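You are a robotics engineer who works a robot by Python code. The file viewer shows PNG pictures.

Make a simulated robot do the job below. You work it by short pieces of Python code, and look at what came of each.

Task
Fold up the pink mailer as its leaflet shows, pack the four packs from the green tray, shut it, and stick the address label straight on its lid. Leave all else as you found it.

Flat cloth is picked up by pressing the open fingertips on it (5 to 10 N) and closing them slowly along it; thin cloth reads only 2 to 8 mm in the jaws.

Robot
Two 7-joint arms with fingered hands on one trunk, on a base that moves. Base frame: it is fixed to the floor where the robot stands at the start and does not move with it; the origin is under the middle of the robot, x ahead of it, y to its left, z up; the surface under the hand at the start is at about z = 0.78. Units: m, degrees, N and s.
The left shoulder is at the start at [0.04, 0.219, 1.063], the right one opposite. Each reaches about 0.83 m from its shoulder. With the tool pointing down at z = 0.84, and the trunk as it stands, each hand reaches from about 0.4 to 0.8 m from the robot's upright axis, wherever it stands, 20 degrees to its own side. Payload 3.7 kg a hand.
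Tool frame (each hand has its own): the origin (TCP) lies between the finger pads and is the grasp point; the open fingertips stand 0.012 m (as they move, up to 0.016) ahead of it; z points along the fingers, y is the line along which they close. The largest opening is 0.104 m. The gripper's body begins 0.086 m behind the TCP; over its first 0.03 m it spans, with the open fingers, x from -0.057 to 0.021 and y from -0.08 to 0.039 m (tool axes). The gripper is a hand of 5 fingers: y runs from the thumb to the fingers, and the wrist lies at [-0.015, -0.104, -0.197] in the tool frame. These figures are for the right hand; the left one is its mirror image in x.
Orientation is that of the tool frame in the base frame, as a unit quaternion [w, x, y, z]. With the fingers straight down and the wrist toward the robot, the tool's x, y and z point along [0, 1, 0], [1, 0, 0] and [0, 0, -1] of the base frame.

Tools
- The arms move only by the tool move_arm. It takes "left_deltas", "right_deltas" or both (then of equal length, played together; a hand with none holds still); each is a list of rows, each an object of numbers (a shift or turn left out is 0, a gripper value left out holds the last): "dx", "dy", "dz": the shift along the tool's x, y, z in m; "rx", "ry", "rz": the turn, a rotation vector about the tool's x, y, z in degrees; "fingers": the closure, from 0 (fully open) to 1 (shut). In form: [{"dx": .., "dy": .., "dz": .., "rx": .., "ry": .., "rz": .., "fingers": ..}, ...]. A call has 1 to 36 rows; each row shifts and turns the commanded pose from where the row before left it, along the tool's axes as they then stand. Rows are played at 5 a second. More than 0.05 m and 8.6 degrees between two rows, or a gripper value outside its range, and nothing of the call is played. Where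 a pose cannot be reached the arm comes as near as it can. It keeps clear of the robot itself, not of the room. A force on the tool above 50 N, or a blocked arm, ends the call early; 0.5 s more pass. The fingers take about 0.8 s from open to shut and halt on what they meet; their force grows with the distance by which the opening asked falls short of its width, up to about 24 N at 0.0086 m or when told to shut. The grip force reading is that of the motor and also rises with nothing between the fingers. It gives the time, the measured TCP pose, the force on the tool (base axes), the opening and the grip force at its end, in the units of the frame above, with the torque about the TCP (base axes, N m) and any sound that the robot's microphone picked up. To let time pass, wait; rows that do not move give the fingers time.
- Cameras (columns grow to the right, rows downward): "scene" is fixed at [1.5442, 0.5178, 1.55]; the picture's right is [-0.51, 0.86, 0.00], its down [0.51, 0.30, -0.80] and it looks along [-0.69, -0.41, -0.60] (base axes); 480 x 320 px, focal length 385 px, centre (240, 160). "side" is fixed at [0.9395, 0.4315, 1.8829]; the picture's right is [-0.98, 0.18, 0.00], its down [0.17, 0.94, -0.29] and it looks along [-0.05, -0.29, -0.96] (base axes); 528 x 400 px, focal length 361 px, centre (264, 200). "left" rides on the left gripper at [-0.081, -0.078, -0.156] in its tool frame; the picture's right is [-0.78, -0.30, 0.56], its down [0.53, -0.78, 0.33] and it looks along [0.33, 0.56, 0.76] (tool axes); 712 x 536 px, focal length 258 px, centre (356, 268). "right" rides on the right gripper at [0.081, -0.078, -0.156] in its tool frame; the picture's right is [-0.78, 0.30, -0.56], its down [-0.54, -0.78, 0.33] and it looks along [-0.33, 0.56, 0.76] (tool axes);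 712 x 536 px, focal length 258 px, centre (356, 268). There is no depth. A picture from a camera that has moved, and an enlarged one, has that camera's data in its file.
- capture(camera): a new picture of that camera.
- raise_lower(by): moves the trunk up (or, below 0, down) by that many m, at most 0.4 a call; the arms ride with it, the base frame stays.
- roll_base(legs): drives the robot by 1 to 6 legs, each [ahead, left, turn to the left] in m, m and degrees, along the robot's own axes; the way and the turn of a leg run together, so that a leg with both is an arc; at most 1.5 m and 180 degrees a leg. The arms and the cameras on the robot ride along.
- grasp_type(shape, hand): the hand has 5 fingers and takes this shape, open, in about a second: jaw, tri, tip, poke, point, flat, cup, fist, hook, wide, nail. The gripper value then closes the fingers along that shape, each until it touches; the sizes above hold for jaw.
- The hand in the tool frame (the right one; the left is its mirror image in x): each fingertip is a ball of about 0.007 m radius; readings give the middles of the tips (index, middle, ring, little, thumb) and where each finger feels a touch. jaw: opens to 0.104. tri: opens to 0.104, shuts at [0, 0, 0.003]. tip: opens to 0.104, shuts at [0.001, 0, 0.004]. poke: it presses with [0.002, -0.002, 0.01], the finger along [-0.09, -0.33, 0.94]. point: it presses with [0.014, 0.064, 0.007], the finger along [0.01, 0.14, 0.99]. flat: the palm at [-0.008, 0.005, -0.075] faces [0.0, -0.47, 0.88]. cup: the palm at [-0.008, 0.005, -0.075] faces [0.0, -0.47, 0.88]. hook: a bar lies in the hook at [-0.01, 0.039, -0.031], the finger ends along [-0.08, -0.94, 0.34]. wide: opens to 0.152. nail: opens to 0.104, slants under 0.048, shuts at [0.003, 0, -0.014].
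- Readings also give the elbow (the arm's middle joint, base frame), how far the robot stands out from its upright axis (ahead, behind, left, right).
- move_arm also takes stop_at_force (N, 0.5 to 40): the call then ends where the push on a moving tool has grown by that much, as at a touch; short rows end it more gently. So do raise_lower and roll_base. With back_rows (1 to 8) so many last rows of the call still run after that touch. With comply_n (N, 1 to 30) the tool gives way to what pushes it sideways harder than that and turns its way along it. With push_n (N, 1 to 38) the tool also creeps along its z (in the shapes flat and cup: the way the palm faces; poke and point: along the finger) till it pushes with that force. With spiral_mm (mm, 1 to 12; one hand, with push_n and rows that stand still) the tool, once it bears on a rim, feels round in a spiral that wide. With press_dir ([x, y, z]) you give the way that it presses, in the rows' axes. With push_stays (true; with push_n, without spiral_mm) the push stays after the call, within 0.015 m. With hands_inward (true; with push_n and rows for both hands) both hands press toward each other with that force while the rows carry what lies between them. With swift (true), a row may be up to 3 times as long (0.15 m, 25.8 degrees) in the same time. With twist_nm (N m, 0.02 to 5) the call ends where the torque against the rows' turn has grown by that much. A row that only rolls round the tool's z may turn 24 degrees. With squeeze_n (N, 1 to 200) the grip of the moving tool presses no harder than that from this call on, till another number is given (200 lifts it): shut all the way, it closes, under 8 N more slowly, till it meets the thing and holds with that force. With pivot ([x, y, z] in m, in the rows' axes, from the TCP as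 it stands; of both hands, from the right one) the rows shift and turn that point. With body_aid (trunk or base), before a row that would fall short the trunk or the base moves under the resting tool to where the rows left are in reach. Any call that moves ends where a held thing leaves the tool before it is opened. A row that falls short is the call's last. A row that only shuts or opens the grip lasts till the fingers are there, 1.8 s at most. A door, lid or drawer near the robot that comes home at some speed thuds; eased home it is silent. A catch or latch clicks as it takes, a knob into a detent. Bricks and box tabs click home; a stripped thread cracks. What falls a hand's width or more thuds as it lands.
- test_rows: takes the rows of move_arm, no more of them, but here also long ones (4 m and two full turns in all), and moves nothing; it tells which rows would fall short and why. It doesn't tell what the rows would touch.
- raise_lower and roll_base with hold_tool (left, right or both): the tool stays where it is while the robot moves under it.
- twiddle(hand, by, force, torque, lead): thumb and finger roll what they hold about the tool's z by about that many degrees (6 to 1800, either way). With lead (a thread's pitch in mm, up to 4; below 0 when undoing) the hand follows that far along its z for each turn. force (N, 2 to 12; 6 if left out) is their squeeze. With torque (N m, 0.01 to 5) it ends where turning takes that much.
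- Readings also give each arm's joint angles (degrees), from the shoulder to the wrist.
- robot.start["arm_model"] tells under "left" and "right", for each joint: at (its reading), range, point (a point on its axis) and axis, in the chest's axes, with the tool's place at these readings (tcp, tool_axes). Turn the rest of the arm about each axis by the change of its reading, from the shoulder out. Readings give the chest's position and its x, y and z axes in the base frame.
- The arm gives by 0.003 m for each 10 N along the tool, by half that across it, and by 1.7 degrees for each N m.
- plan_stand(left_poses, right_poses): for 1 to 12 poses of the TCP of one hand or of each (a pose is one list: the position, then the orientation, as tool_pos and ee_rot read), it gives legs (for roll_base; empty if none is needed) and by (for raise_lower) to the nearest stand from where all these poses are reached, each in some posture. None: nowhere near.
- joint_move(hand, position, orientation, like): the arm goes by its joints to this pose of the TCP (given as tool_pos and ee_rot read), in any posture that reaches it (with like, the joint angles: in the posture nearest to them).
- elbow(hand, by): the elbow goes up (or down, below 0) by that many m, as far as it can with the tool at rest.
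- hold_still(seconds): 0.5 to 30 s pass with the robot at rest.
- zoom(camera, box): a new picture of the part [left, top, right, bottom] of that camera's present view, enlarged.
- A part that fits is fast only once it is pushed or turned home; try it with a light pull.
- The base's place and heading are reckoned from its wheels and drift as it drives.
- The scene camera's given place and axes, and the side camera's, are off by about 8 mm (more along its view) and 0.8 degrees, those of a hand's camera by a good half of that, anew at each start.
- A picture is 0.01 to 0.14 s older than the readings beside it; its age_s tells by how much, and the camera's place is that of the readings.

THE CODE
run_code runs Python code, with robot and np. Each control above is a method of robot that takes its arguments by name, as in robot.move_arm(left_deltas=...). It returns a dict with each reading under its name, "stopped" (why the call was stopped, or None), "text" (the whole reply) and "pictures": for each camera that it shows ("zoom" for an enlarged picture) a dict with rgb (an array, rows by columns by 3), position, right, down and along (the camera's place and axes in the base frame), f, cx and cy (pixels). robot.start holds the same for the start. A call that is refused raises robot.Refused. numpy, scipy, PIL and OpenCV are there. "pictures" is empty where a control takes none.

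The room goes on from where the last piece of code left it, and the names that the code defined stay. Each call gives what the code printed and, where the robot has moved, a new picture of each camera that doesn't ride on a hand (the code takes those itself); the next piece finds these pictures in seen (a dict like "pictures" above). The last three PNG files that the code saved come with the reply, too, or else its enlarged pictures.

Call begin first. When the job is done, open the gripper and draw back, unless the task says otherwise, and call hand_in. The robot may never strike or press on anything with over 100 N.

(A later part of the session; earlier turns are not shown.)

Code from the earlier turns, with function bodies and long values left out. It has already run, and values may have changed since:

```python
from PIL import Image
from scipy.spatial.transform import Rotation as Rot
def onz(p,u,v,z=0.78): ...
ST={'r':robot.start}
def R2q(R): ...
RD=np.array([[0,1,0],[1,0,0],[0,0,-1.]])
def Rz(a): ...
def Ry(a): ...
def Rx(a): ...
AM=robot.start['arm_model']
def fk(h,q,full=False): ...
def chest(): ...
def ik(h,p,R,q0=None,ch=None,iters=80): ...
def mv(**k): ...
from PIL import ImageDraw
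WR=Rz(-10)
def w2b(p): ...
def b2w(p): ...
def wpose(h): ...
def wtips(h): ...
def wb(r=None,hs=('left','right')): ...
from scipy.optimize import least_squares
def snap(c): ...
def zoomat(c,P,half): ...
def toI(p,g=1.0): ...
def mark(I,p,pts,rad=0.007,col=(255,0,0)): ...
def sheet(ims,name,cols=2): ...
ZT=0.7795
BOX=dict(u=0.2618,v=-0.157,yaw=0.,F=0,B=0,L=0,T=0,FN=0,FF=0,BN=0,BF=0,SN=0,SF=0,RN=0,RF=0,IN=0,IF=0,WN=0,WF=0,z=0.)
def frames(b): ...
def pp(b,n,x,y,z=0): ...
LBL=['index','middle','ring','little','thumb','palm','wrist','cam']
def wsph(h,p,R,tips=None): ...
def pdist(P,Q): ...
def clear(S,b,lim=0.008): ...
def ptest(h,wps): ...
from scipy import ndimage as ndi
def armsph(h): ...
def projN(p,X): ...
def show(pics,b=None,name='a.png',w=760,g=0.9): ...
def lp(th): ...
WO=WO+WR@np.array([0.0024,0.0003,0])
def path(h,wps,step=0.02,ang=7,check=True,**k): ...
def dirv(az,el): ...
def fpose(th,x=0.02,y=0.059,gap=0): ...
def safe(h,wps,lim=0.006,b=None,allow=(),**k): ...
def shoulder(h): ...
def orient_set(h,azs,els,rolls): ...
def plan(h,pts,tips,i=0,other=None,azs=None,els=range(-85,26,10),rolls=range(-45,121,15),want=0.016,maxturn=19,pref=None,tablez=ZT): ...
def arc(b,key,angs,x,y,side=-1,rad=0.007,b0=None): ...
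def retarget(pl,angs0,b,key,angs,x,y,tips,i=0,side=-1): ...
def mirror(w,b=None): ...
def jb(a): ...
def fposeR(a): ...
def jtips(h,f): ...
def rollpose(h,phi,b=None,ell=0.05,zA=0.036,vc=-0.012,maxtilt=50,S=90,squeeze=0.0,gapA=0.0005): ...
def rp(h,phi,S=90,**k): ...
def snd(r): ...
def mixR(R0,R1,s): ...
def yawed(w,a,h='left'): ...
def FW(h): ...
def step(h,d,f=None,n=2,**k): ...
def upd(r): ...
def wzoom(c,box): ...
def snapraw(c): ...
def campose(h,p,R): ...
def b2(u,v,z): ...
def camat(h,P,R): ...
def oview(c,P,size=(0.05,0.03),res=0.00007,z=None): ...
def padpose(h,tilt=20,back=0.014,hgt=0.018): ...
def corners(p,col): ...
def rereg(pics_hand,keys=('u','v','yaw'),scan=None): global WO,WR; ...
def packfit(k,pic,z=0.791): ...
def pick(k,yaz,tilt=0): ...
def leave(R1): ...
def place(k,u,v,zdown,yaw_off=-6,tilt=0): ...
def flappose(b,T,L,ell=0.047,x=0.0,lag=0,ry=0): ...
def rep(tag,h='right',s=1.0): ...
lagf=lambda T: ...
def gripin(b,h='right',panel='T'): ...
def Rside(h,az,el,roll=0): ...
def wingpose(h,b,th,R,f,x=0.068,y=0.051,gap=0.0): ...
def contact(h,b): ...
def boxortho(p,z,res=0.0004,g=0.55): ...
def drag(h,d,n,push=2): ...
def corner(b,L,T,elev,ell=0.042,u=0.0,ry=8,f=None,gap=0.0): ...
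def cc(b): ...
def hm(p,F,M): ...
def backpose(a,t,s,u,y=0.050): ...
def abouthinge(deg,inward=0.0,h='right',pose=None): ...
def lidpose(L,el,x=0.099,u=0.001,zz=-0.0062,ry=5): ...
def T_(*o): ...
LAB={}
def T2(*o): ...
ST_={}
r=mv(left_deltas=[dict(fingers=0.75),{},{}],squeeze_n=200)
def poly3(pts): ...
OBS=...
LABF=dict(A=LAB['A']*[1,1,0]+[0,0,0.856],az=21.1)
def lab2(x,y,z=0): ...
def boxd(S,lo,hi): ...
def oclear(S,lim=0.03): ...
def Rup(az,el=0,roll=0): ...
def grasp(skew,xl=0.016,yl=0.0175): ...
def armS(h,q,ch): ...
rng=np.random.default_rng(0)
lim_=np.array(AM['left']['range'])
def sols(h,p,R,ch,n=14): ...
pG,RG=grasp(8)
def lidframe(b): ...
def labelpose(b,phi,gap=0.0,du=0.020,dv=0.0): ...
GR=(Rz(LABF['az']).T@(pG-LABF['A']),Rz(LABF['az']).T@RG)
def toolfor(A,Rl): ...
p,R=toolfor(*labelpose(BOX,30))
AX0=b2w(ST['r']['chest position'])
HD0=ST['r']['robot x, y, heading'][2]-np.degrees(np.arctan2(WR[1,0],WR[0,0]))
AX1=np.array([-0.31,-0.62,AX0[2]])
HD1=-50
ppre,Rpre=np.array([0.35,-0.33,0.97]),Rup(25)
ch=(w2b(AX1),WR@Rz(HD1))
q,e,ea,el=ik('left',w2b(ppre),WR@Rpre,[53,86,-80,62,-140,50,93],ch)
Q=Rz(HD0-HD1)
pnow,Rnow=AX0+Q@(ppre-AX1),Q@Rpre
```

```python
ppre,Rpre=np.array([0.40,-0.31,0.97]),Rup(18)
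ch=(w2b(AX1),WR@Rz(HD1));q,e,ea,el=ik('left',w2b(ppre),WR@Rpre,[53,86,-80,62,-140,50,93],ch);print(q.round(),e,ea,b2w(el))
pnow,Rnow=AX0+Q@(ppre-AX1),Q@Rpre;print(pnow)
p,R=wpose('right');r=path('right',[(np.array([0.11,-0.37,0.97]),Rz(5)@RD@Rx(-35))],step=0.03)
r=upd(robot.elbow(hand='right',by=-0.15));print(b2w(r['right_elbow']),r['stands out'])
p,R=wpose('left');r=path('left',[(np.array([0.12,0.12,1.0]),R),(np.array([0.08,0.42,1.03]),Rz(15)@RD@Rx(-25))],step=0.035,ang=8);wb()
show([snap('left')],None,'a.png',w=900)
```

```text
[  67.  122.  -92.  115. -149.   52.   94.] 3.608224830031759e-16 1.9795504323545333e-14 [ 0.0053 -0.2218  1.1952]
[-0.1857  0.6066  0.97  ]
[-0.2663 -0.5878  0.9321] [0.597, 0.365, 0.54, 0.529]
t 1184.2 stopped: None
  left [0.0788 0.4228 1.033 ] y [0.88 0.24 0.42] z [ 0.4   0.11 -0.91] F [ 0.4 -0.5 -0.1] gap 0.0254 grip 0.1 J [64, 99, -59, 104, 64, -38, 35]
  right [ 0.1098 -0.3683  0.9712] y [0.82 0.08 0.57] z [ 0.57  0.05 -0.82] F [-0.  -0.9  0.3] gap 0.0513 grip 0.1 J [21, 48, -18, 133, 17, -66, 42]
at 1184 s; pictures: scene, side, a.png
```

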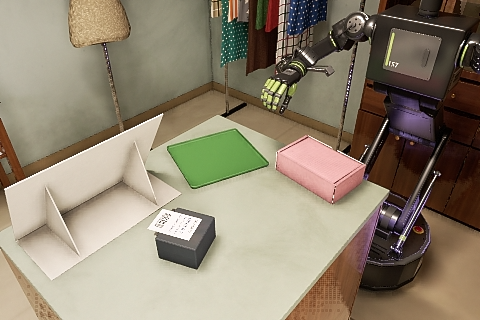

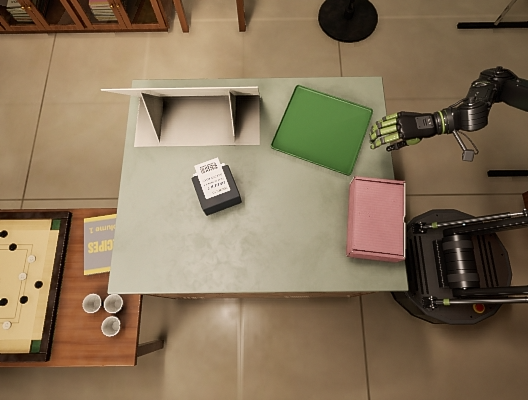

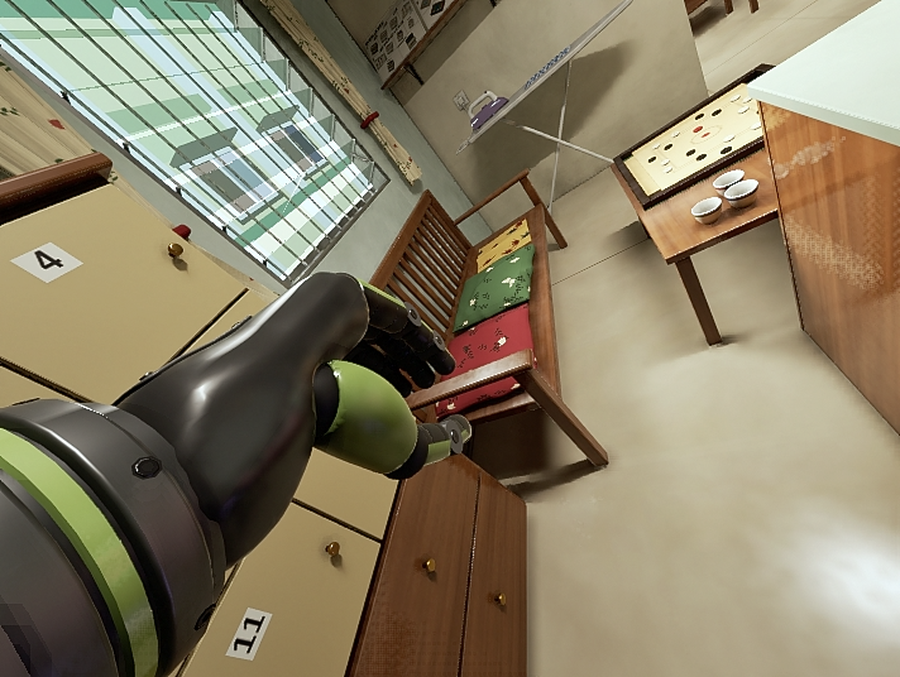

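```python
pl=snap('left');k=712/900
for u,v in((527,502),(528,670),(606,465),(715,343),(803,328)): print(onz(pl,u*k,v*k,0.0).round(2))
```

```text
[0.46 0.97 0.  ]
[0.01 0.97 0.  ]
[0.56 0.66 0.  ]
[0.94 0.22 0.  ]
[ 0.9 -0.   0. ]
at 1184 s; pictures: none, as the robot has not moved
```

```python
q0=np.array(ST['r']['left_joint angles']);cp,cR=chest()
X=np.array([b2w(cp+cR@fk('left',q0+(q-q0)*s)[0]) for s in np.linspace(0,1,11)]);print(X.round(2))
r=upd(robot.joint_move(hand='left',position=w2b(pnow).tolist(),orientation=R2q(WR@Rnow),like=[float(x) for x in q]));wb();print(b2w(r['left_elbow']),r['stands out'])
```

```text
[[ 0.08  0.42  1.03]
 [ 0.08  0.46  1.06]
 [ 0.08  0.46  1.08]
 [ 0.08  0.45  1.08]
 [ 0.07  0.44  1.07]
 [ 0.04  0.43  1.03]
 [ 0.01  0.44  0.98]
 [-0.04  0.47  0.94]
 [-0.09  0.51  0.92]
 [-0.14  0.56  0.92]
 [-0.19  0.61  0.96]]
t 1190.1 stopped: None
  left [-0.1861  0.6068  0.97  ] y [ 0.  0. -1.] z [0.36 0.93 0.  ] F [0.5 0.3 0.3] gap 0.0254 grip 0.1 J [64, 124, -88, 116, -146, 53, 93]
  right [ 0.1088 -0.3683  0.9714] y [0.82 0.08 0.57] z [ 0.57  0.05 -0.82] F [-0.   0.8 -0.1] gap 0.0513 grip 0.0 J [22, 48, -18, 133, 17, -66, 42]
[-0.5076  0.3571  1.1878] [0.554, 0.371, 0.76, 0.529]
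at 1190 s; pictures: scene, side
```

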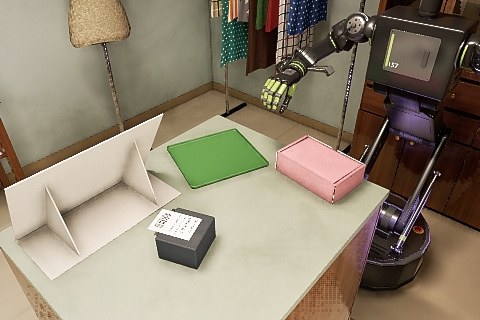

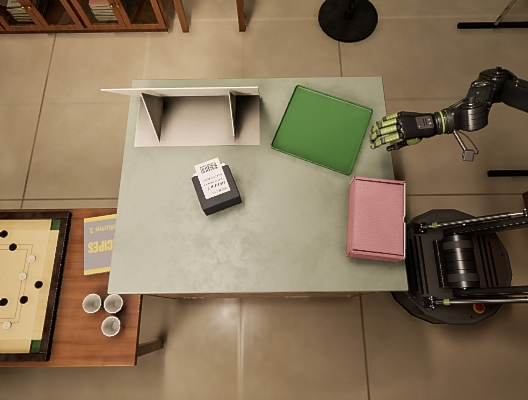

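```python
def basepose():
    r=ST['r'];x,y,h=r['robot x, y, heading'];return b2w([x,y,0])[:2],h-np.degrees(np.arctan2(WR[1,0],WR[0,0]))
def drive(U_,V_,hd=None):
    p,h=basepose();legs=[]
    if hd is not None and abs(hd-h)>0.3: legs.append([0,0,float(hd-h)]);h=hd
    d=Rz(h).T@np.r_[np.array([U_,V_])-p,0]
    if np.linalg.norm(d)>0.003: legs.append([float(d[0]),float(d[1]),0])
    r=upd(robot.roll_base(legs=legs));print('drive',r['stopped'],basepose());return r
print(basepose())
r=drive(-0.36,-0.48,-50);wb()
```

```text
(array([-0.4019, -0.1371]), np.float64(0.3999999999999986))
drive None (array([-0.3529, -0.4842]), np.float64(-49.1))
t 1195.1 stopped: None
  left [ 0.3519 -0.1624  0.97  ] y [-0. -0. -1.] z [ 0.95  0.32 -0.  ] F [0.6 0.2 0.9] gap 0.0254 grip 0.0 J [64, 124, -88, 116, -146, 53, 93]
  right [-0.1976 -1.0197  0.9711] y [ 0.59 -0.57  0.57] z [ 0.41 -0.4  -0.82] F [ 0.  -0.1 -0.9] gap 0.0513 grip 0.1 J [22, 48, -18, 133, 17, -66, 42]
at 1195 s; pictures: scene, side
```

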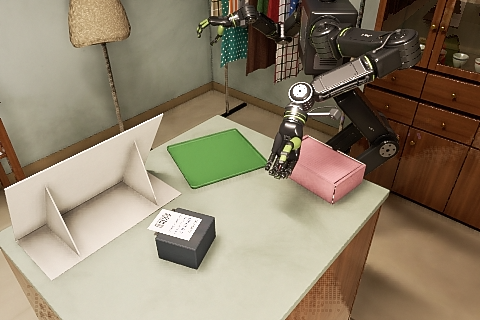

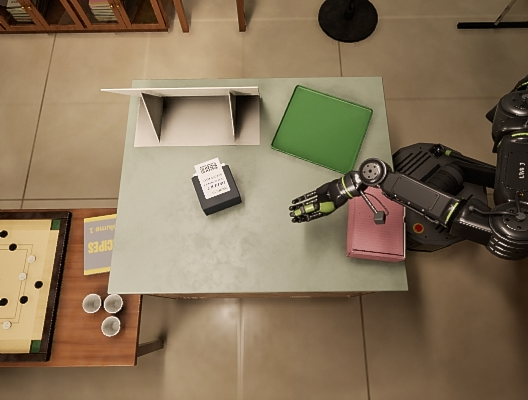

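```python
r=drive(-0.315,-0.62);wb()
def draw3(I,p,polys,col=(0,255,0)):
    d=ImageDraw.Draw(I);k=I.width/p['rgb'].shape[1]
    for P in polys:
        uv=projN(p,np.array(P))[0]*k;d.line([tuple(x) for x in np.vstack([uv,uv[:1]])],fill=col,width=1)
    return I
def labpoly(): return [lab2(0,0),lab2(0.076,0),lab2(0.076,0.114),lab2(0,0.114)]
def showl(pics,name='a.png',w=760,g=1.0,polys=None):
    ims=[]
    for p in pics:
        I=toI(p,g);I=I.resize((w,int(I.height*w/I.width)),Image.LANCZOS);ims.append(draw3(I,p,polys if polys is not None else [labpoly()],(255,0,0)))
    sheet(ims,name,2)
showl([snap('left'),zoomat('left',lab2(0.038,0.05),0.12),zoomat('side',[0.45,-0.38,0.9],0.3),zoomat('scene',[0.45,-0.38,0.9],0.3)],polys=[labpoly(),[ST_['topN'],ST_['topF'],ST_['baseF'],[.453,-.654,.785]]])
```

```text
drive None (array([-0.3143, -0.6135]), np.float64(-49.4))
t 1197.0 stopped: None
  left [ 0.3889 -0.3004  0.9695] y [-0. -0. -1.] z [ 0.95  0.32 -0.  ] F [ 0.5 -0.4  0. ] gap 0.0254 grip 0.1 J [64, 124, -88, 116, -146, 53, 93]
  right [-0.1623 -1.1572  0.971 ] y [ 0.59 -0.57  0.57] z [ 0.41 -0.4  -0.82] F [-1.4 -0.1  0.3] gap 0.0513 grip 0.0 J [22, 48, -18, 133, 17, -66, 42]
at 1197 s; pictures: scene, side, a.png
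```

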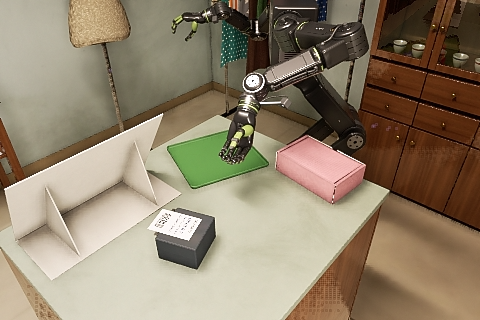

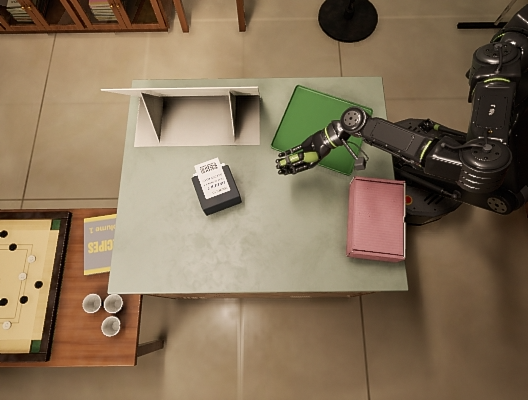

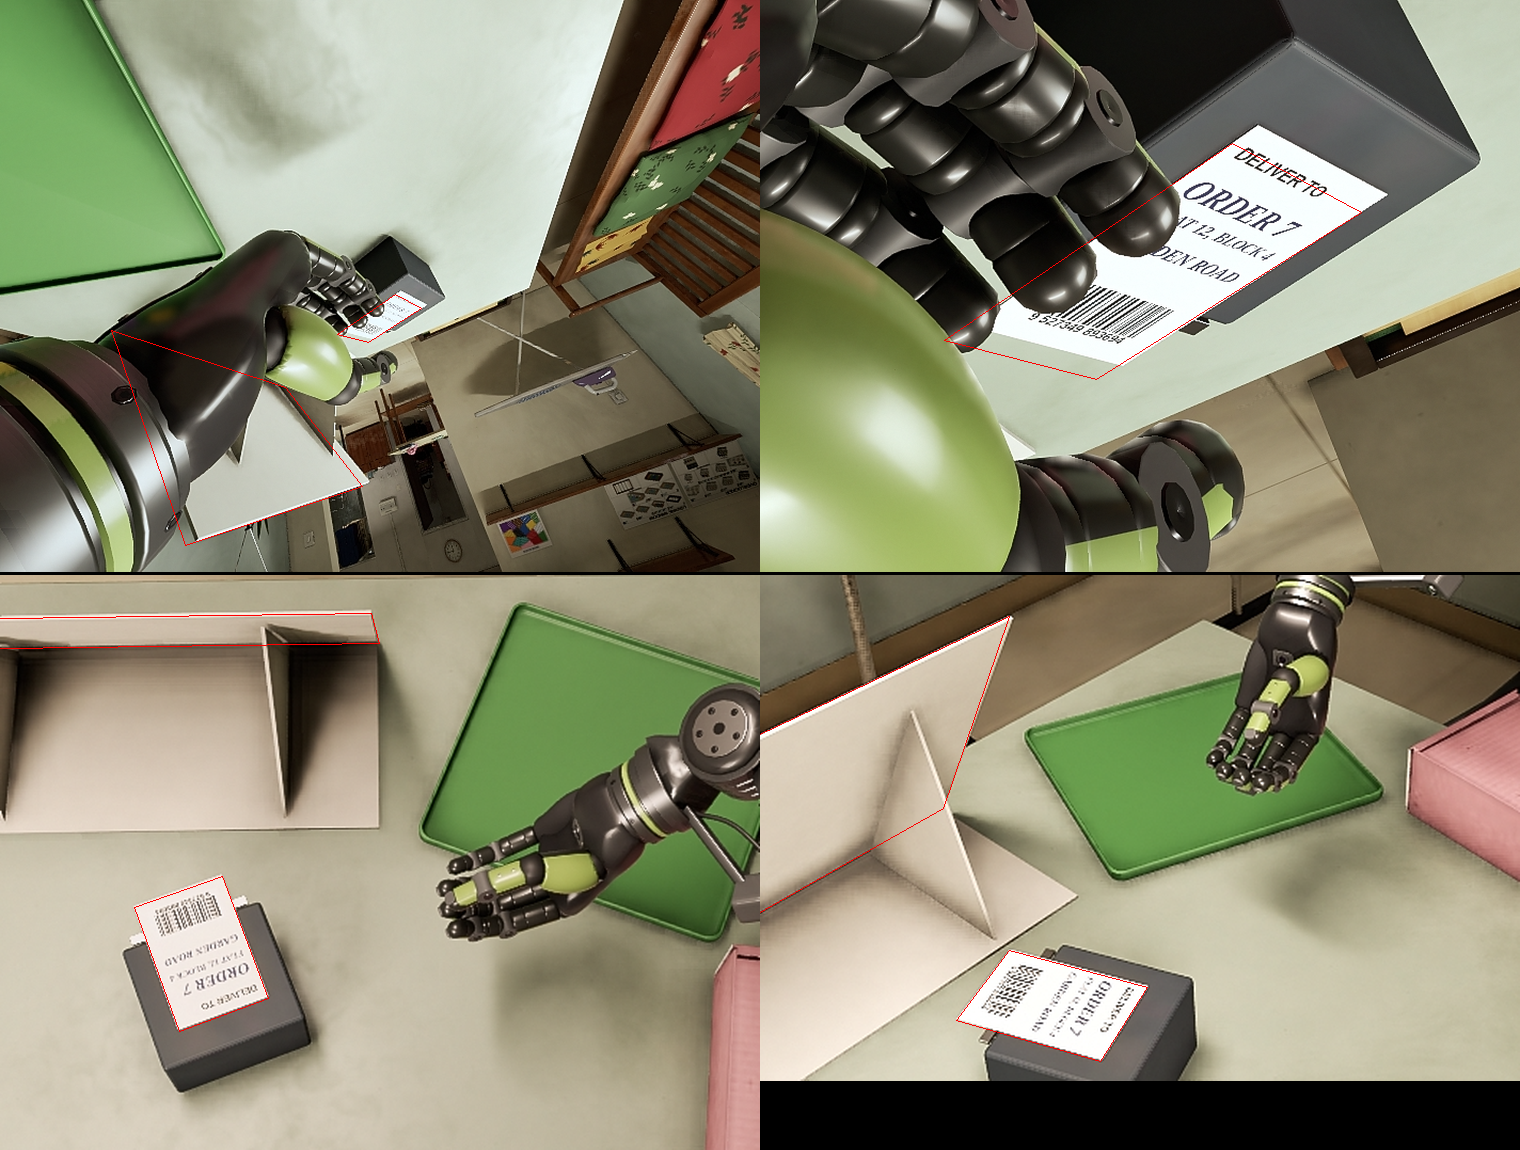

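```python
pzl=zoomat('left',lab2(0.038,0.05),0.12);k=712/760
obs={n:onz(pzl,(u-760)*k,v*k,0.856) for n,(u,v) in dict(D=(1256,125),C=(1388,193),B=(1124,363)).items()}
for n in obs: print(n,obs[n].round(4),((obs[n]-LAB[n])*1000).round(1))
LM=np.array([[0,0,0],[0.076,0,0],[0.076,0.114,0],[0,0.114,0]])
def ledges(p,A,R,rng_mm,sph,edges=(0,1,2,3)):
    I=p['rgb'].astype(np.float32);Wt=ndi.gaussian_filter(I.min(2),0.8);out=[]
    for e in edges:
        a,b_=LM[e],LM[(e+1)%4];t=(b_-a)/np.linalg.norm(b_-a);n=np.array([t[1],-t[0],0])
        for s in np.linspace(0.04,0.96,24):
            x=a+(b_-a)*s;X=A+R@x
            if sph is not None:
                o=p['position'];d=X-o;L=np.linalg.norm(d);d/=L;tt=np.clip((sph[:,:3]-o)@d,0.03,L)
                if (np.linalg.norm(sph[:,:3]-o-tt[:,None]*d,axis=1)<sph[:,3]+0.002)[sph[:,4]<7].any(): continue
            uv,kk=projN(p,np.array([X,X+R@t*0.002,X+R@n*0.002]));tv=uv[1]-uv[0];nv=np.array([tv[1],-tv[0]]);nv/=np.linalg.norm(nv);nv*=np.sign(nv@(uv[2]-uv[0]))
            rp=max(3,rng_mm*0.001*p['f']/kk[0]);ds=np.arange(-rp-4,rp+4,0.25);P=uv[0]+ds[:,None]*nv
            if P.min()<1 or P[:,0].max()>I.shape[1]-2 or P[:,1].max()>I.shape[0]-2: continue
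            v=ndi.map_coordinates(Wt,[P[:,1]-.5,P[:,0]-.5],order=1);g=-(v[8:]-v[:-8]);inner=v[:-8];thr=np.percentile(v,92)-22
            g=np.where(ndi.maximum_filter1d(inner,9)>thr,g,0);j=int(np.argmax(g))
            if g[j]<9: continue
            lo,hi=max(0,j-4),min(len(g),j+5);w=np.maximum(g[lo:hi]-0.6*g[j],0);dj=(ds[4:-4][lo:hi]*w).sum()/w.sum()
            out.append((x,uv[0]+dj*nv,nv))
    return out
def lfit(pics,A,R,dof=(0,1,2,5),rngs=(5,2.5,1.2),verbose=True):
    for rg in rngs:
        E=[(p,ledges(p,A,R,rg,p.get('sph'))) for p in pics];E=[(p,np.array([e[0] for e in L]),np.array([e[1] for e in L]),np.array([e[2] for e in L])) for p,L in E if len(L)>3]
        c=np.array([0.038,0.057,0])
        def pose(z):
            x=np.zeros(6);x[list(dof)]=z;R2=R@Rot.from_rotvec(np.radians(x[3:])).as_matrix();return A+R@c+x[:3]*0.001-R2@c,R2
        def fun(z):
            A2,R2=pose(z);o=[]
            for p,X,uv,nv in E: w,kk=projN(p,A2+X@R2.T);o.append(((w-uv)*nv).sum(1)*kk/p['f']*1000)
            return np.r_[np.concatenate(o),0.02*z]
        s=least_squares(fun,np.zeros(len(dof)),loss='cauchy',f_scale=rg/4);A,R=pose(s.x)
    if verbose: print('label A',A.round(4),'euler ZYX',Rot.from_matrix(R).as_euler('ZYX',degrees=True).round(2),'n',[len(e[1]) for e in E],'mad',np.median(abs(s.fun)).round(2))
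    return A,R
def zl(c,P,half=0.1):
    p=zoomat(c,P,half);p['sph']=np.vstack([armsph('left'),armsph('right')]);return p
A_W=LABF['A'].copy();off=np.mean([obs[n]-LAB[n] for n in obs],0)*[1,1,0];LABF['A']=A_W+off;print(off)
pG,RG=grasp(8);ex=Rz(21.1)[:,0];ey=Rz(21.1)[:,1];VP=[]
for d in((-0.10,0.03,0.07),(-0.03,0.02,0.075),(-0.07,0.0,0.0)):
    w=(pG+ex*d[0]+ey*d[1]+[0,0,d[2]],Rup(24));print(oclear(wsph('left',*w),0.05),ptest('left',[w]))
```

```text
D [ 0.5356 -0.2749  0.856 ] [-4.1  8.2 -1.1]
C [ 0.6054 -0.2456  0.856 ] [-5.3 10.1 -1.3]
B [ 0.6478 -0.3501  0.856 ] [-4.  12.  -0.9]
[-0.0045  0.0101 -0.    ]
{} every row is in reach
{'board': ('wrist', 49), 'disp': ('middle', np.float64(32.9)), 'bar': ('middle', np.float64(35.6))} every row is in reach
{'g1': ('little', 44), 'lbase': ('palm', 36), 'tray': ('palm', 33), 'table': ('middle', 23), 'disp': ('index', np.float64(28.2)), 'bar': ('index', np.float64(38.3))} every row is in reach
at 1197 s; pictures: scene, side, 1515_zoom.png
```

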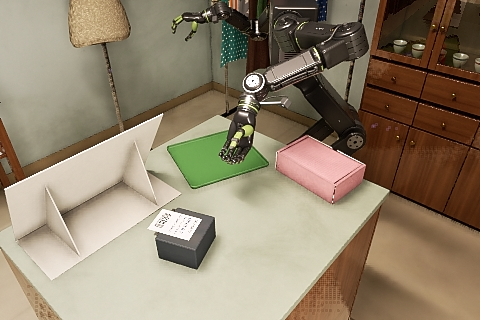

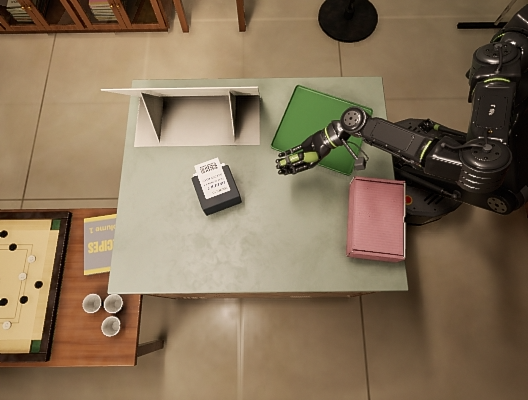

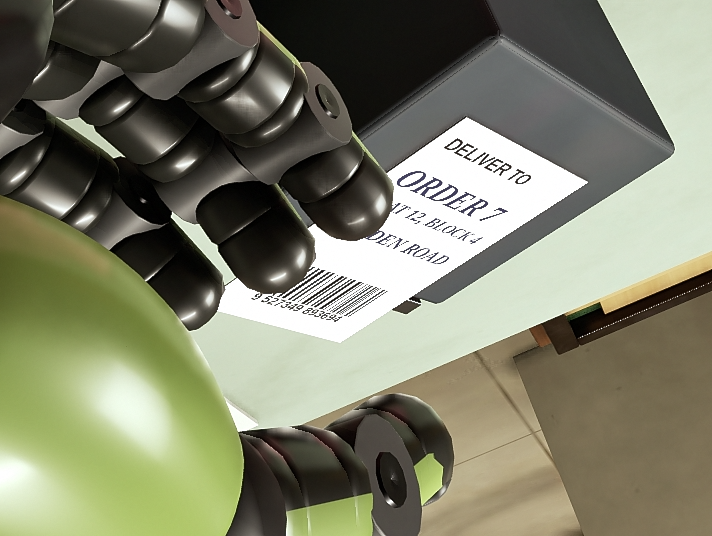

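```python
WO=WO+WR@off;LABF['A']=A_W.copy();pG,RG=grasp(8)
VP=[]
for d in((-0.10,0.03,0.07),(-0.03,0.02,0.075),(-0.075,0.0,0.03),(-0.06,0.0,0.0)):
    w=(pG+ex*d[0]+ey*d[1]+[0,0,d[2]],Rup(24));print(oclear(wsph('left',*w),0.03));r=path('left',[w],step=0.015);r=upd(robot.hold_still(seconds=0.5));VP.append(zl('left',lab2(0.038,0.05),0.10))
A1,R1=lfit(VP,LABF['A'],Rz(21.1))
for p in VP: lfit([p],A1,R1,dof=(0,1,5),rngs=(2.5,1.2))
lfit(VP,A1,R1,dof=range(6))
showl(VP,polys=[A1+LM@R1.T]);wb(None,('left',))
```

```text
{}
{}
{}
{'table': ('middle', 23), 'disp': ('index', np.float64(19.5)), 'bar': ('index', np.float64(29.3))}
label A [ 0.5855 -0.3904  0.8554] euler ZYX [21.99  0.    0.  ] n [82, 63, 96, 93] mad 0.21
label A [ 0.5859 -0.391   0.8554] euler ZYX [22.07  0.    0.  ] n [83] mad 0.09
label A [ 0.5859 -0.3895  0.8554] euler ZYX [22.09  0.    0.  ] n [63] mad 0.15
label A [ 0.5853 -0.3907  0.8554] euler ZYX [22.19  0.    0.  ] n [96] mad 0.11
label A [ 0.5847 -0.3907  0.8554] euler ZYX [22.04  0.    0.  ] n [93] mad 0.05
label A [ 0.5857 -0.3899  0.8551] euler ZYX [21.58 -0.32 -0.37] n [82, 63, 96, 93] mad 0.17
t 1206.0 stopped: None
  left [ 0.5338 -0.3961  0.8558] y [ 0.01  0.01 -1.  ] z [0.91 0.41 0.01] F [-0.6 -0.3 -0.2] gap 0.0254 grip 0.1 J [57, 84, -87, 76, -150, 53, 102]
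at 1206 s; pictures: scene, side, a.png
```

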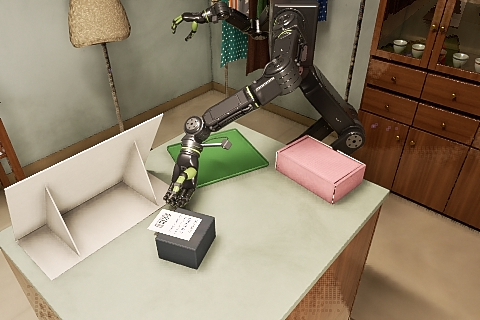

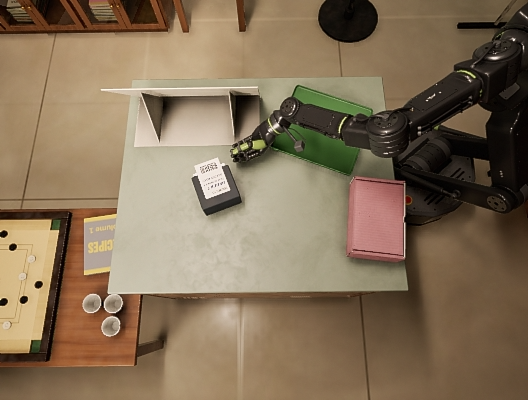

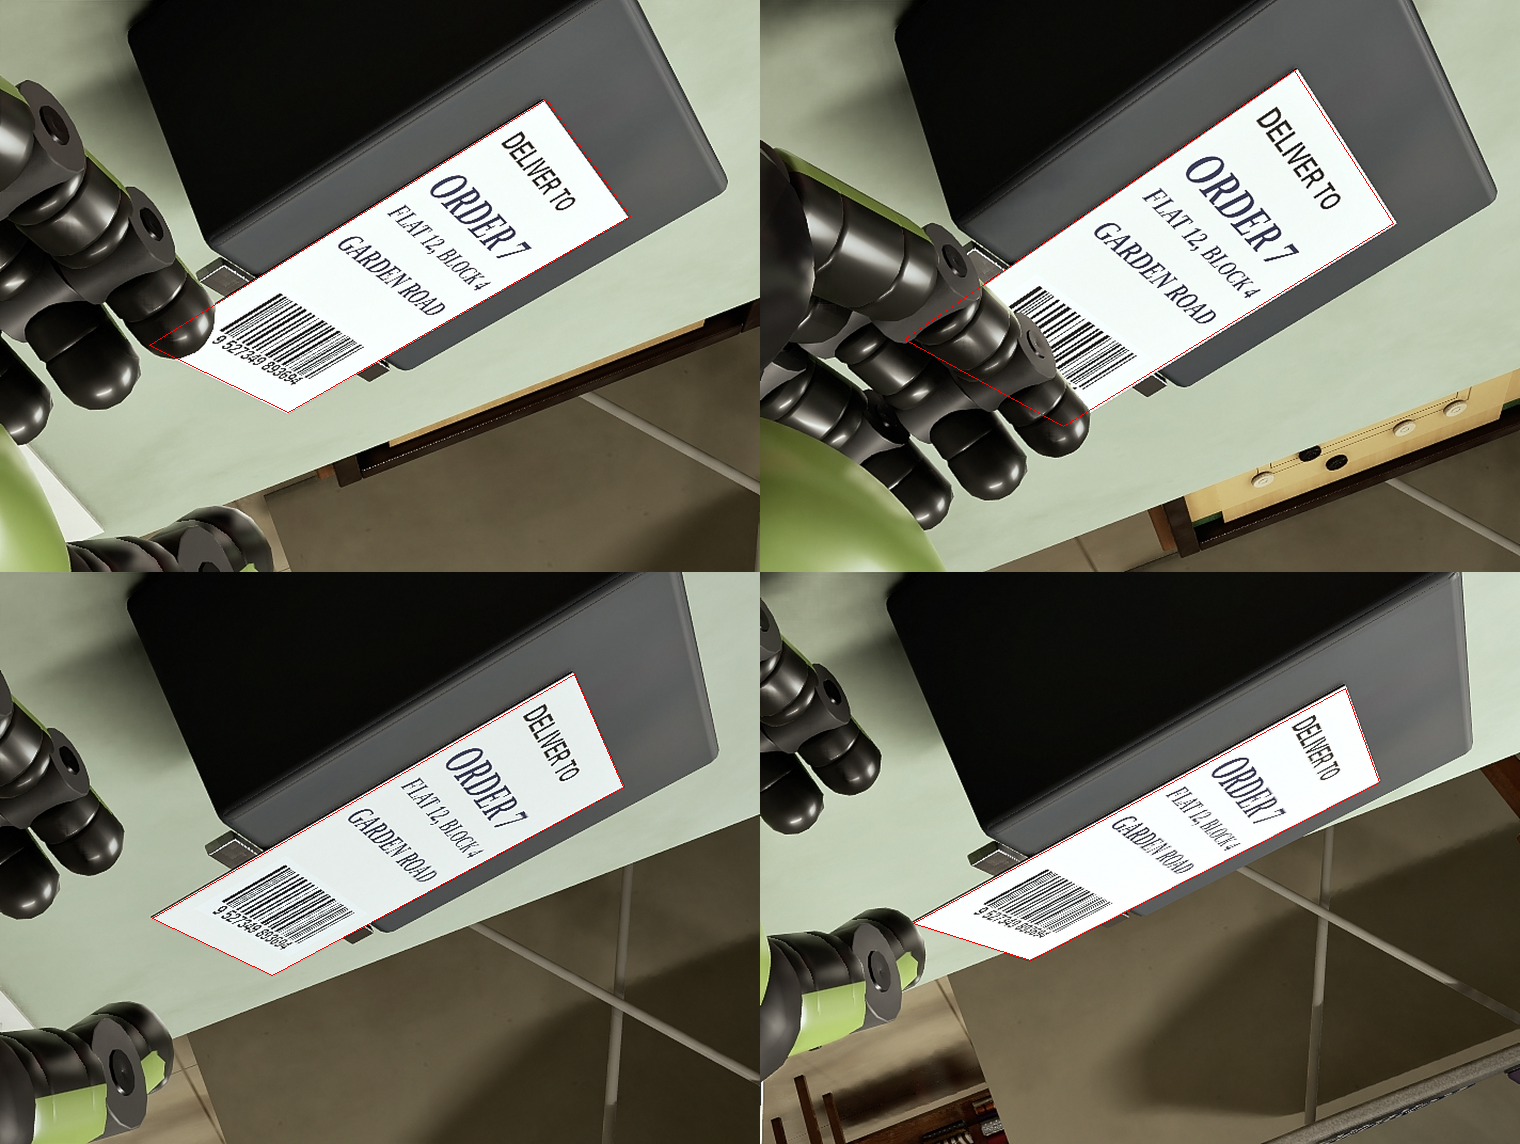

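```python
LABF['A']=np.array([0.5848,-0.3907,0.8554]);LABF['az']=22.0;ex,ey=Rz(22)[:,0],Rz(22)[:,1]
pG,RG=grasp(8,xl=0.015,yl=0.015);print(oclear(wsph('left',pG,RG),0.03))
r=path('left',[(pG-0.045*ex,RG),(pG-0.02*ex,RG)],step=0.008,ang=3,stop_at_force=4)
r=path('left',[(pG,RG)],step=0.004,stop_at_force=3);r=upd(robot.hold_still(seconds=0.5));wb(None,('left',))
pz_=zl('left',lab2(0.03,0.035),0.085);A2,R2=lfit([pz_],LABF['A'],Rz(22),dof=(0,1,5))
print('tips in label',((wtips('left')-A2)@R2).round(4))
showl([pz_,zoomat('side',[0.53,-0.42,0.9],0.19),zoomat('scene',lab2(0.02,0.01),0.08),zoomat('scene',[0.5,-0.45,0.92],0.2)],polys=[A2+LM@R2.T])
```

```text
{'board': ('wrist', 17), 'g1': ('palm', 16), 'table': ('middle', 22), 'disp': ('index', np.float64(10.4)), 'bar': ('index', np.float64(11.6))}
t 1210.0 stopped: None
  left [ 0.5931 -0.3783  0.8556] y [ 0. -0. -1.] z [ 0.87  0.5  -0.  ] F [ 0.1 -0.5 -0.7] gap 0.0254 grip 0.1 J [60, 72, -84, 48, -141, 48, 88]
label A [ 0.5866 -0.3883  0.8554] euler ZYX [22.27  0.    0.  ] n [86] mad 0.14
tips in label [[ 0.0126  0.0128 -0.0196]
 [ 0.0156 -0.0036 -0.0199]
 [ 0.0134 -0.0203 -0.0202]
 [ 0.0041 -0.0372 -0.0224]
 [ 0.0126  0.0064  0.0211]]
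at 1210 s; pictures: scene, side, a.png
```

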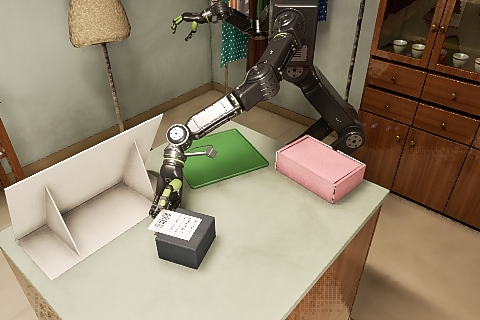

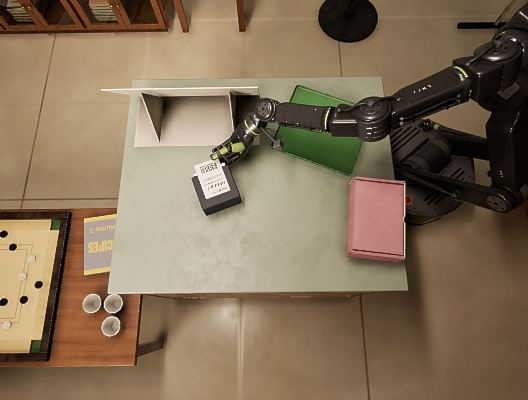

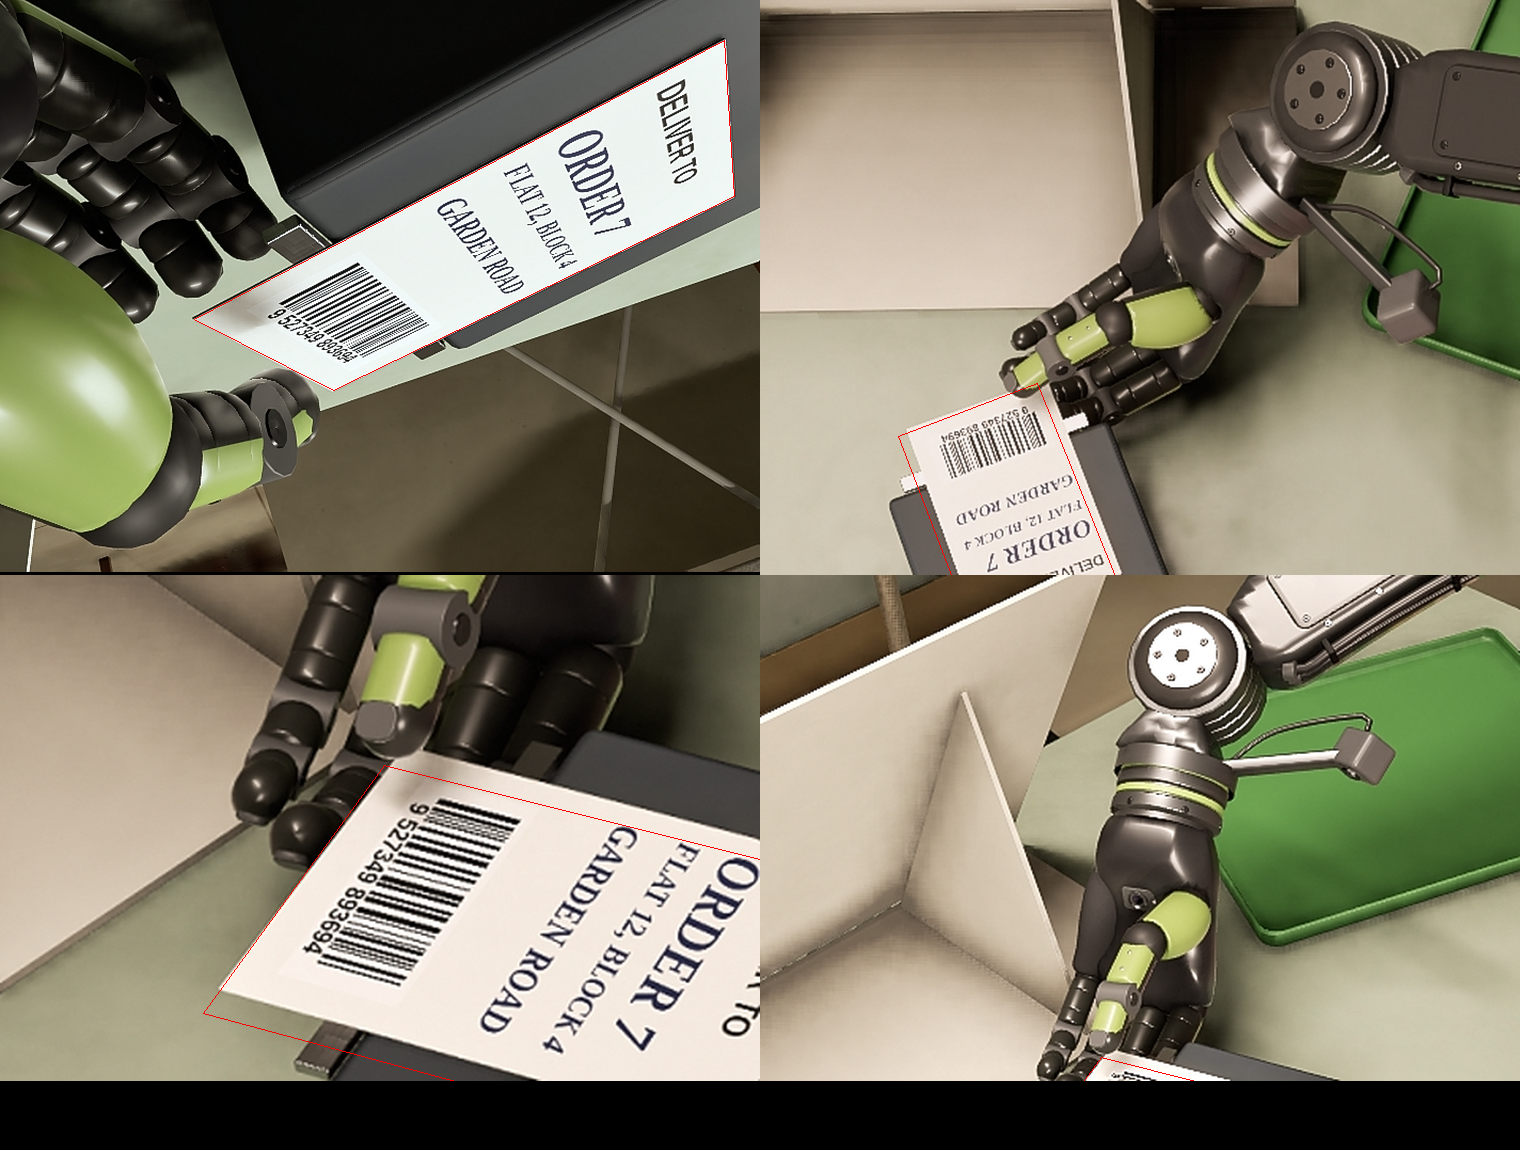

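```python
r=step('left',ey*0.0052+ex*0.0015,n=2);r=mv(left_deltas=[dict(fingers=0.88),{},{}]);r=upd(robot.hold_still(seconds=0.5));wb(None,('left',))
pz_=zl('left',lab2(0.03,0.035),0.085);A2,R2=lfit([pz_],A2,R2,dof=(0,1,5))
print('tips in label',((wtips('left')-A2)@R2).round(4))
pc=zoomat('left',A2+R2@[0.012,0.012,0],0.04);I=toI(pc,0.55);mark(I,pc,wtips('left'));bar=[A2+R2@np.array(x) for x in([-0.0116,0.0247,-0.0005],[0,0.0247,-0.0005],[0,0.032,-0.0005],[-0.0116,0.032,-0.0005])]
draw3(I,pc,[A2+LM@R2.T,bar]);ps2=zoomat('scene',lab2(0.012,0.01),0.06);sheet([I,toI(ps2,0.6).resize((804,536))],'a.png',2)
```

```text
t 1212.4 stopped: None
  left [ 0.5918 -0.3724  0.8557] y [ 0. -0. -1.] z [ 0.87  0.5  -0.  ] F [-0.3  0.4 -1.3] gap 0.0125 grip 0.1 J [60, 72, -84, 48, -141, 47, 88]
label A [ 0.5878 -0.3891  0.8554] euler ZYX [22.23  0.    0.  ] n [79] mad 0.14
tips in label [[ 0.0128  0.0206 -0.0129]
 [ 0.0153  0.003  -0.0128]
 [ 0.0152 -0.0124 -0.0135]
 [ 0.0035 -0.0302 -0.0161]
 [ 0.013   0.014   0.0149]]
at 1212 s; pictures: scene, side, a.png
```

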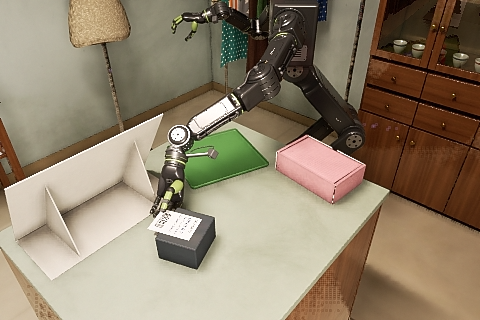

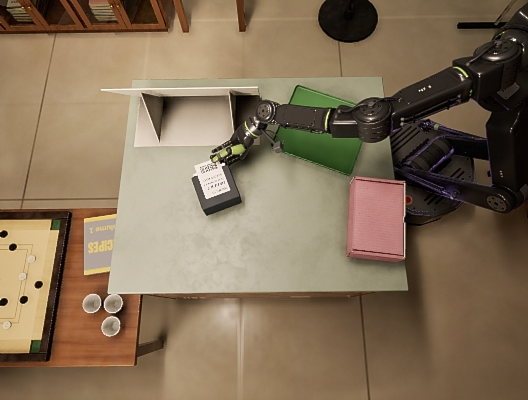

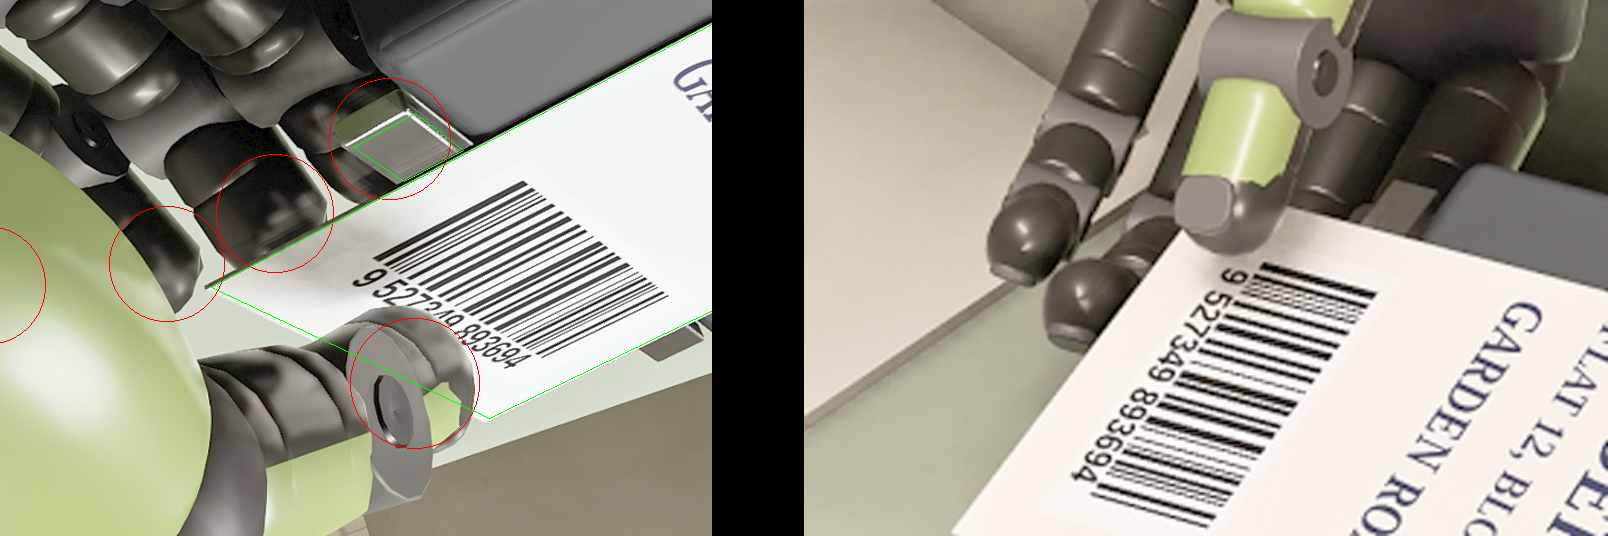

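```python
r=step('left',-ey*0.0013,n=2);r=mv(left_deltas=[dict(fingers=0.95),{},{}],squeeze_n=7);wb(None,('left',))
print('tips in label',((wtips('left')-A2)@R2).round(4))
r=mv(left_deltas=[dict(fingers=1.0),{},{},{}],squeeze_n=7);rep('pinch','left');wb(None,('left',));print(ST['r']['left_fingertips'])
pz_=zl('left',lab2(0.03,0.04),0.085);A3,R3=lfit([pz_],A2,R2,dof=range(6))
showl([pz_,zoomat('scene',lab2(0.03,0.04),0.1)],polys=[],g=0.8)
```

```text
t 1215.0 stopped: None
  left [ 0.5913 -0.3746  0.8554] y [ 0.   -0.01 -1.  ] z [ 0.87  0.5  -0.  ] F [-1.1 -1.1  1.8] gap 0.0041 grip 1.6 J [60, 72, -84, 49, -141, 47, 88]
  >> left_touch: [-, -, -, -, [0.0001, 0.0002, 0.0026]]
tips in label [[ 0.0111  0.0186 -0.0067]
 [ 0.0133  0.0012 -0.0078]
 [ 0.0131 -0.0145 -0.0053]
 [ 0.0025 -0.0314 -0.0057]
 [ 0.0115  0.0122  0.0066]]
pinch F [0.2 0.3 1.9] M [0.039 0.007 0.   ] p [ 0.5914 -0.374   0.8556] gap 0.0046 grip 7.2 Fo [-0.3 -0.4  0.3]
t 1216.8 stopped: None
  left [ 0.5914 -0.374   0.8556] y [ 0. -0. -1.] z [ 0.87  0.5  -0.  ] F [-0.4  1.5  1.1] gap 0.0046 grip 7.2 J [60, 72, -84, 48, -141, 47, 88]
  >> left_touch: [[-0.005, 0.0003, 0.0029], [0.0103, 0.0002, 0.0032], -, -, [-0.0003, 0.0001, 0.0017]]
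[[-0.0047, 0.0069, 0.0028], [0.0114, 0.0075, 0.0028], [0.0269, 0.0038, 0.0007], [0.0424, 0.0051, -0.0121], [-0.0003, -0.0061, 0.0022]]
label A [ 0.5855 -0.3901  0.8554] euler ZYX [22.01 -0.36 -0.05] n [75] mad 0.01
at 1217 s; pictures: scene, side, a.png
```

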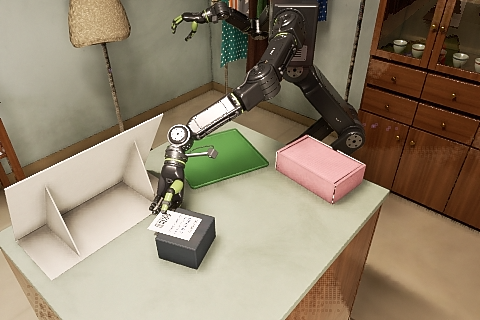

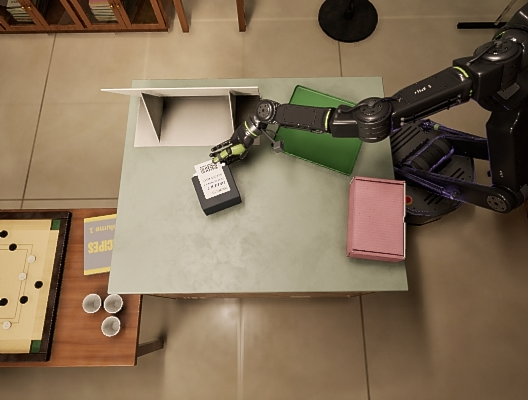

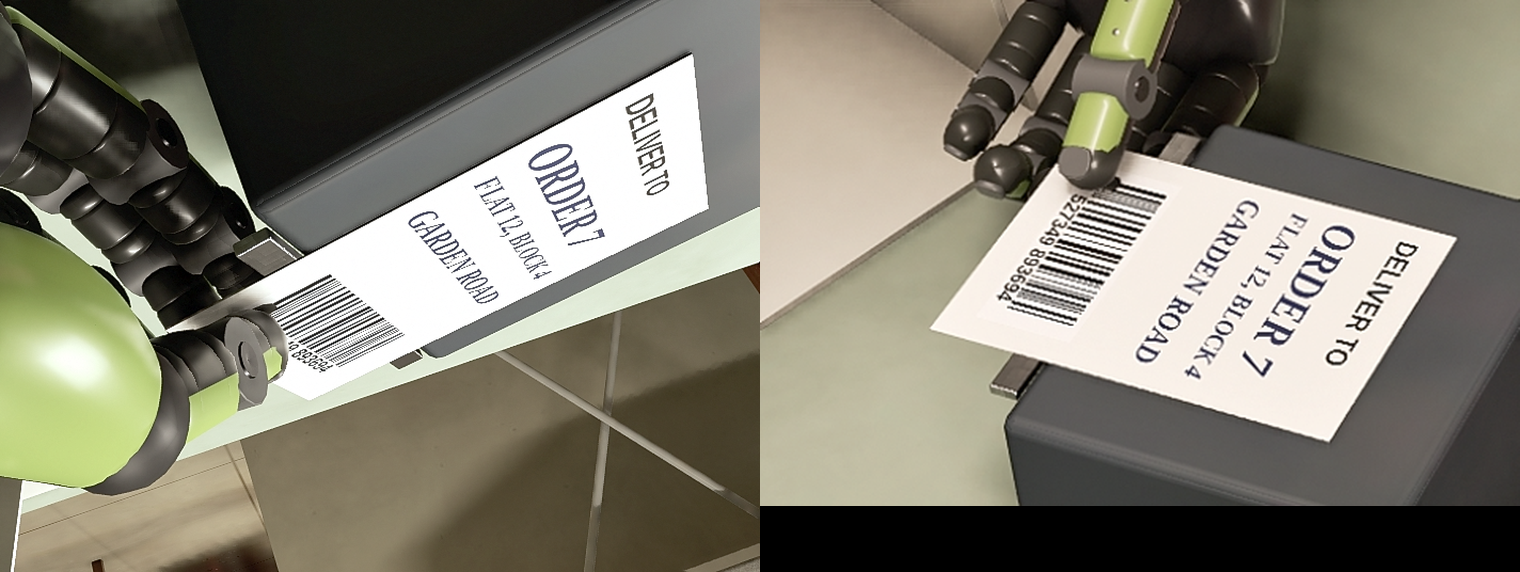

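```python
for i in range(7):
    r=step('left',np.array([0,0,0.0012]),n=2);F=WR.T@np.array(r.get('left_mean force',r['left_ft_force']))
    print(i,wpose('left')[0].round(4),F.round(1),r['left_finger_gap'],r['left_grip_force'],r['stopped'],r.get('left_touch'))
    if F[2]<-7 or r['stopped']: break
pz_=zl('left',lab2(0.03,0.04),0.085);A3,R3=lfit([pz_],A3,R3,dof=range(6),rngs=(8,4,2,1))
showl([pz_,zoomat('scene',lab2(0.03,0.04),0.1)],polys=[],g=0.8)
```

```text
0 [ 0.5916 -0.3734  0.8564] [-1.   0.8 -0.5] 0.0042 6.5 None [[-0.0058, 0.001, 0.0029], [0.0108, 0.0016, 0.0035], None, None, [-0.0002, 0.0011, 0.0023]]
1 [ 0.5928 -0.3739  0.8575] [-0.2 -0.2  0.1] 0.0037 7.1 None [[-0.0055, 0.0007, 0.0033], [0.0104, 0.0009, 0.0029], None, None, [0.0009, 0.0, 0.0016]]
2 [ 0.592  -0.3743  0.8579] [-0.1 -0.3  0.2] 0.0037 7.0 None [[-0.0056, 0.0008, 0.0026], [0.0113, 0.001, 0.0023], None, None, [0.0009, 0.0, 0.0023]]
3 [ 0.5922 -0.3739  0.8599] [ 0.1  0.3 -0. ] 0.0037 6.9 None [[-0.0055, 0.0014, 0.0031], [0.0104, 0.0006, 0.003], None, None, [-0.0012, -0.0007, 0.0019]]
4 [ 0.5927 -0.3738  0.8606] [ 0.4 -0.3 -0.2] 0.0037 7.4 None [[-0.0054, 0.0009, 0.003], [0.0117, -0.0001, 0.0032], None, None, [-0.0004, 0.0005, 0.002]]
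5 [ 0.5918 -0.3743  0.861 ] [ 0.1 -0.1  0.1] 0.0037 7.4 None [[-0.0052, 0.0011, 0.0027], [0.011, 0.0015, 0.003], None, None, [0.0, -0.0006, 0.0013]]
6 [ 0.5917 -0.3751  0.8621] [-0.1  0.1 -0. ] 0.0037 7.0 None [[-0.0053, 0.0007, 0.0037], [0.0106, 0.0008, 0.0039], None, None, [0.0001, 0.0002, 0.0027]]
label A [ 0.5984 -0.3821  0.8521] euler ZYX [25.47  3.71  4.99] n [58] mad 0.02
at 1222 s; pictures: scene, side, a.png
```

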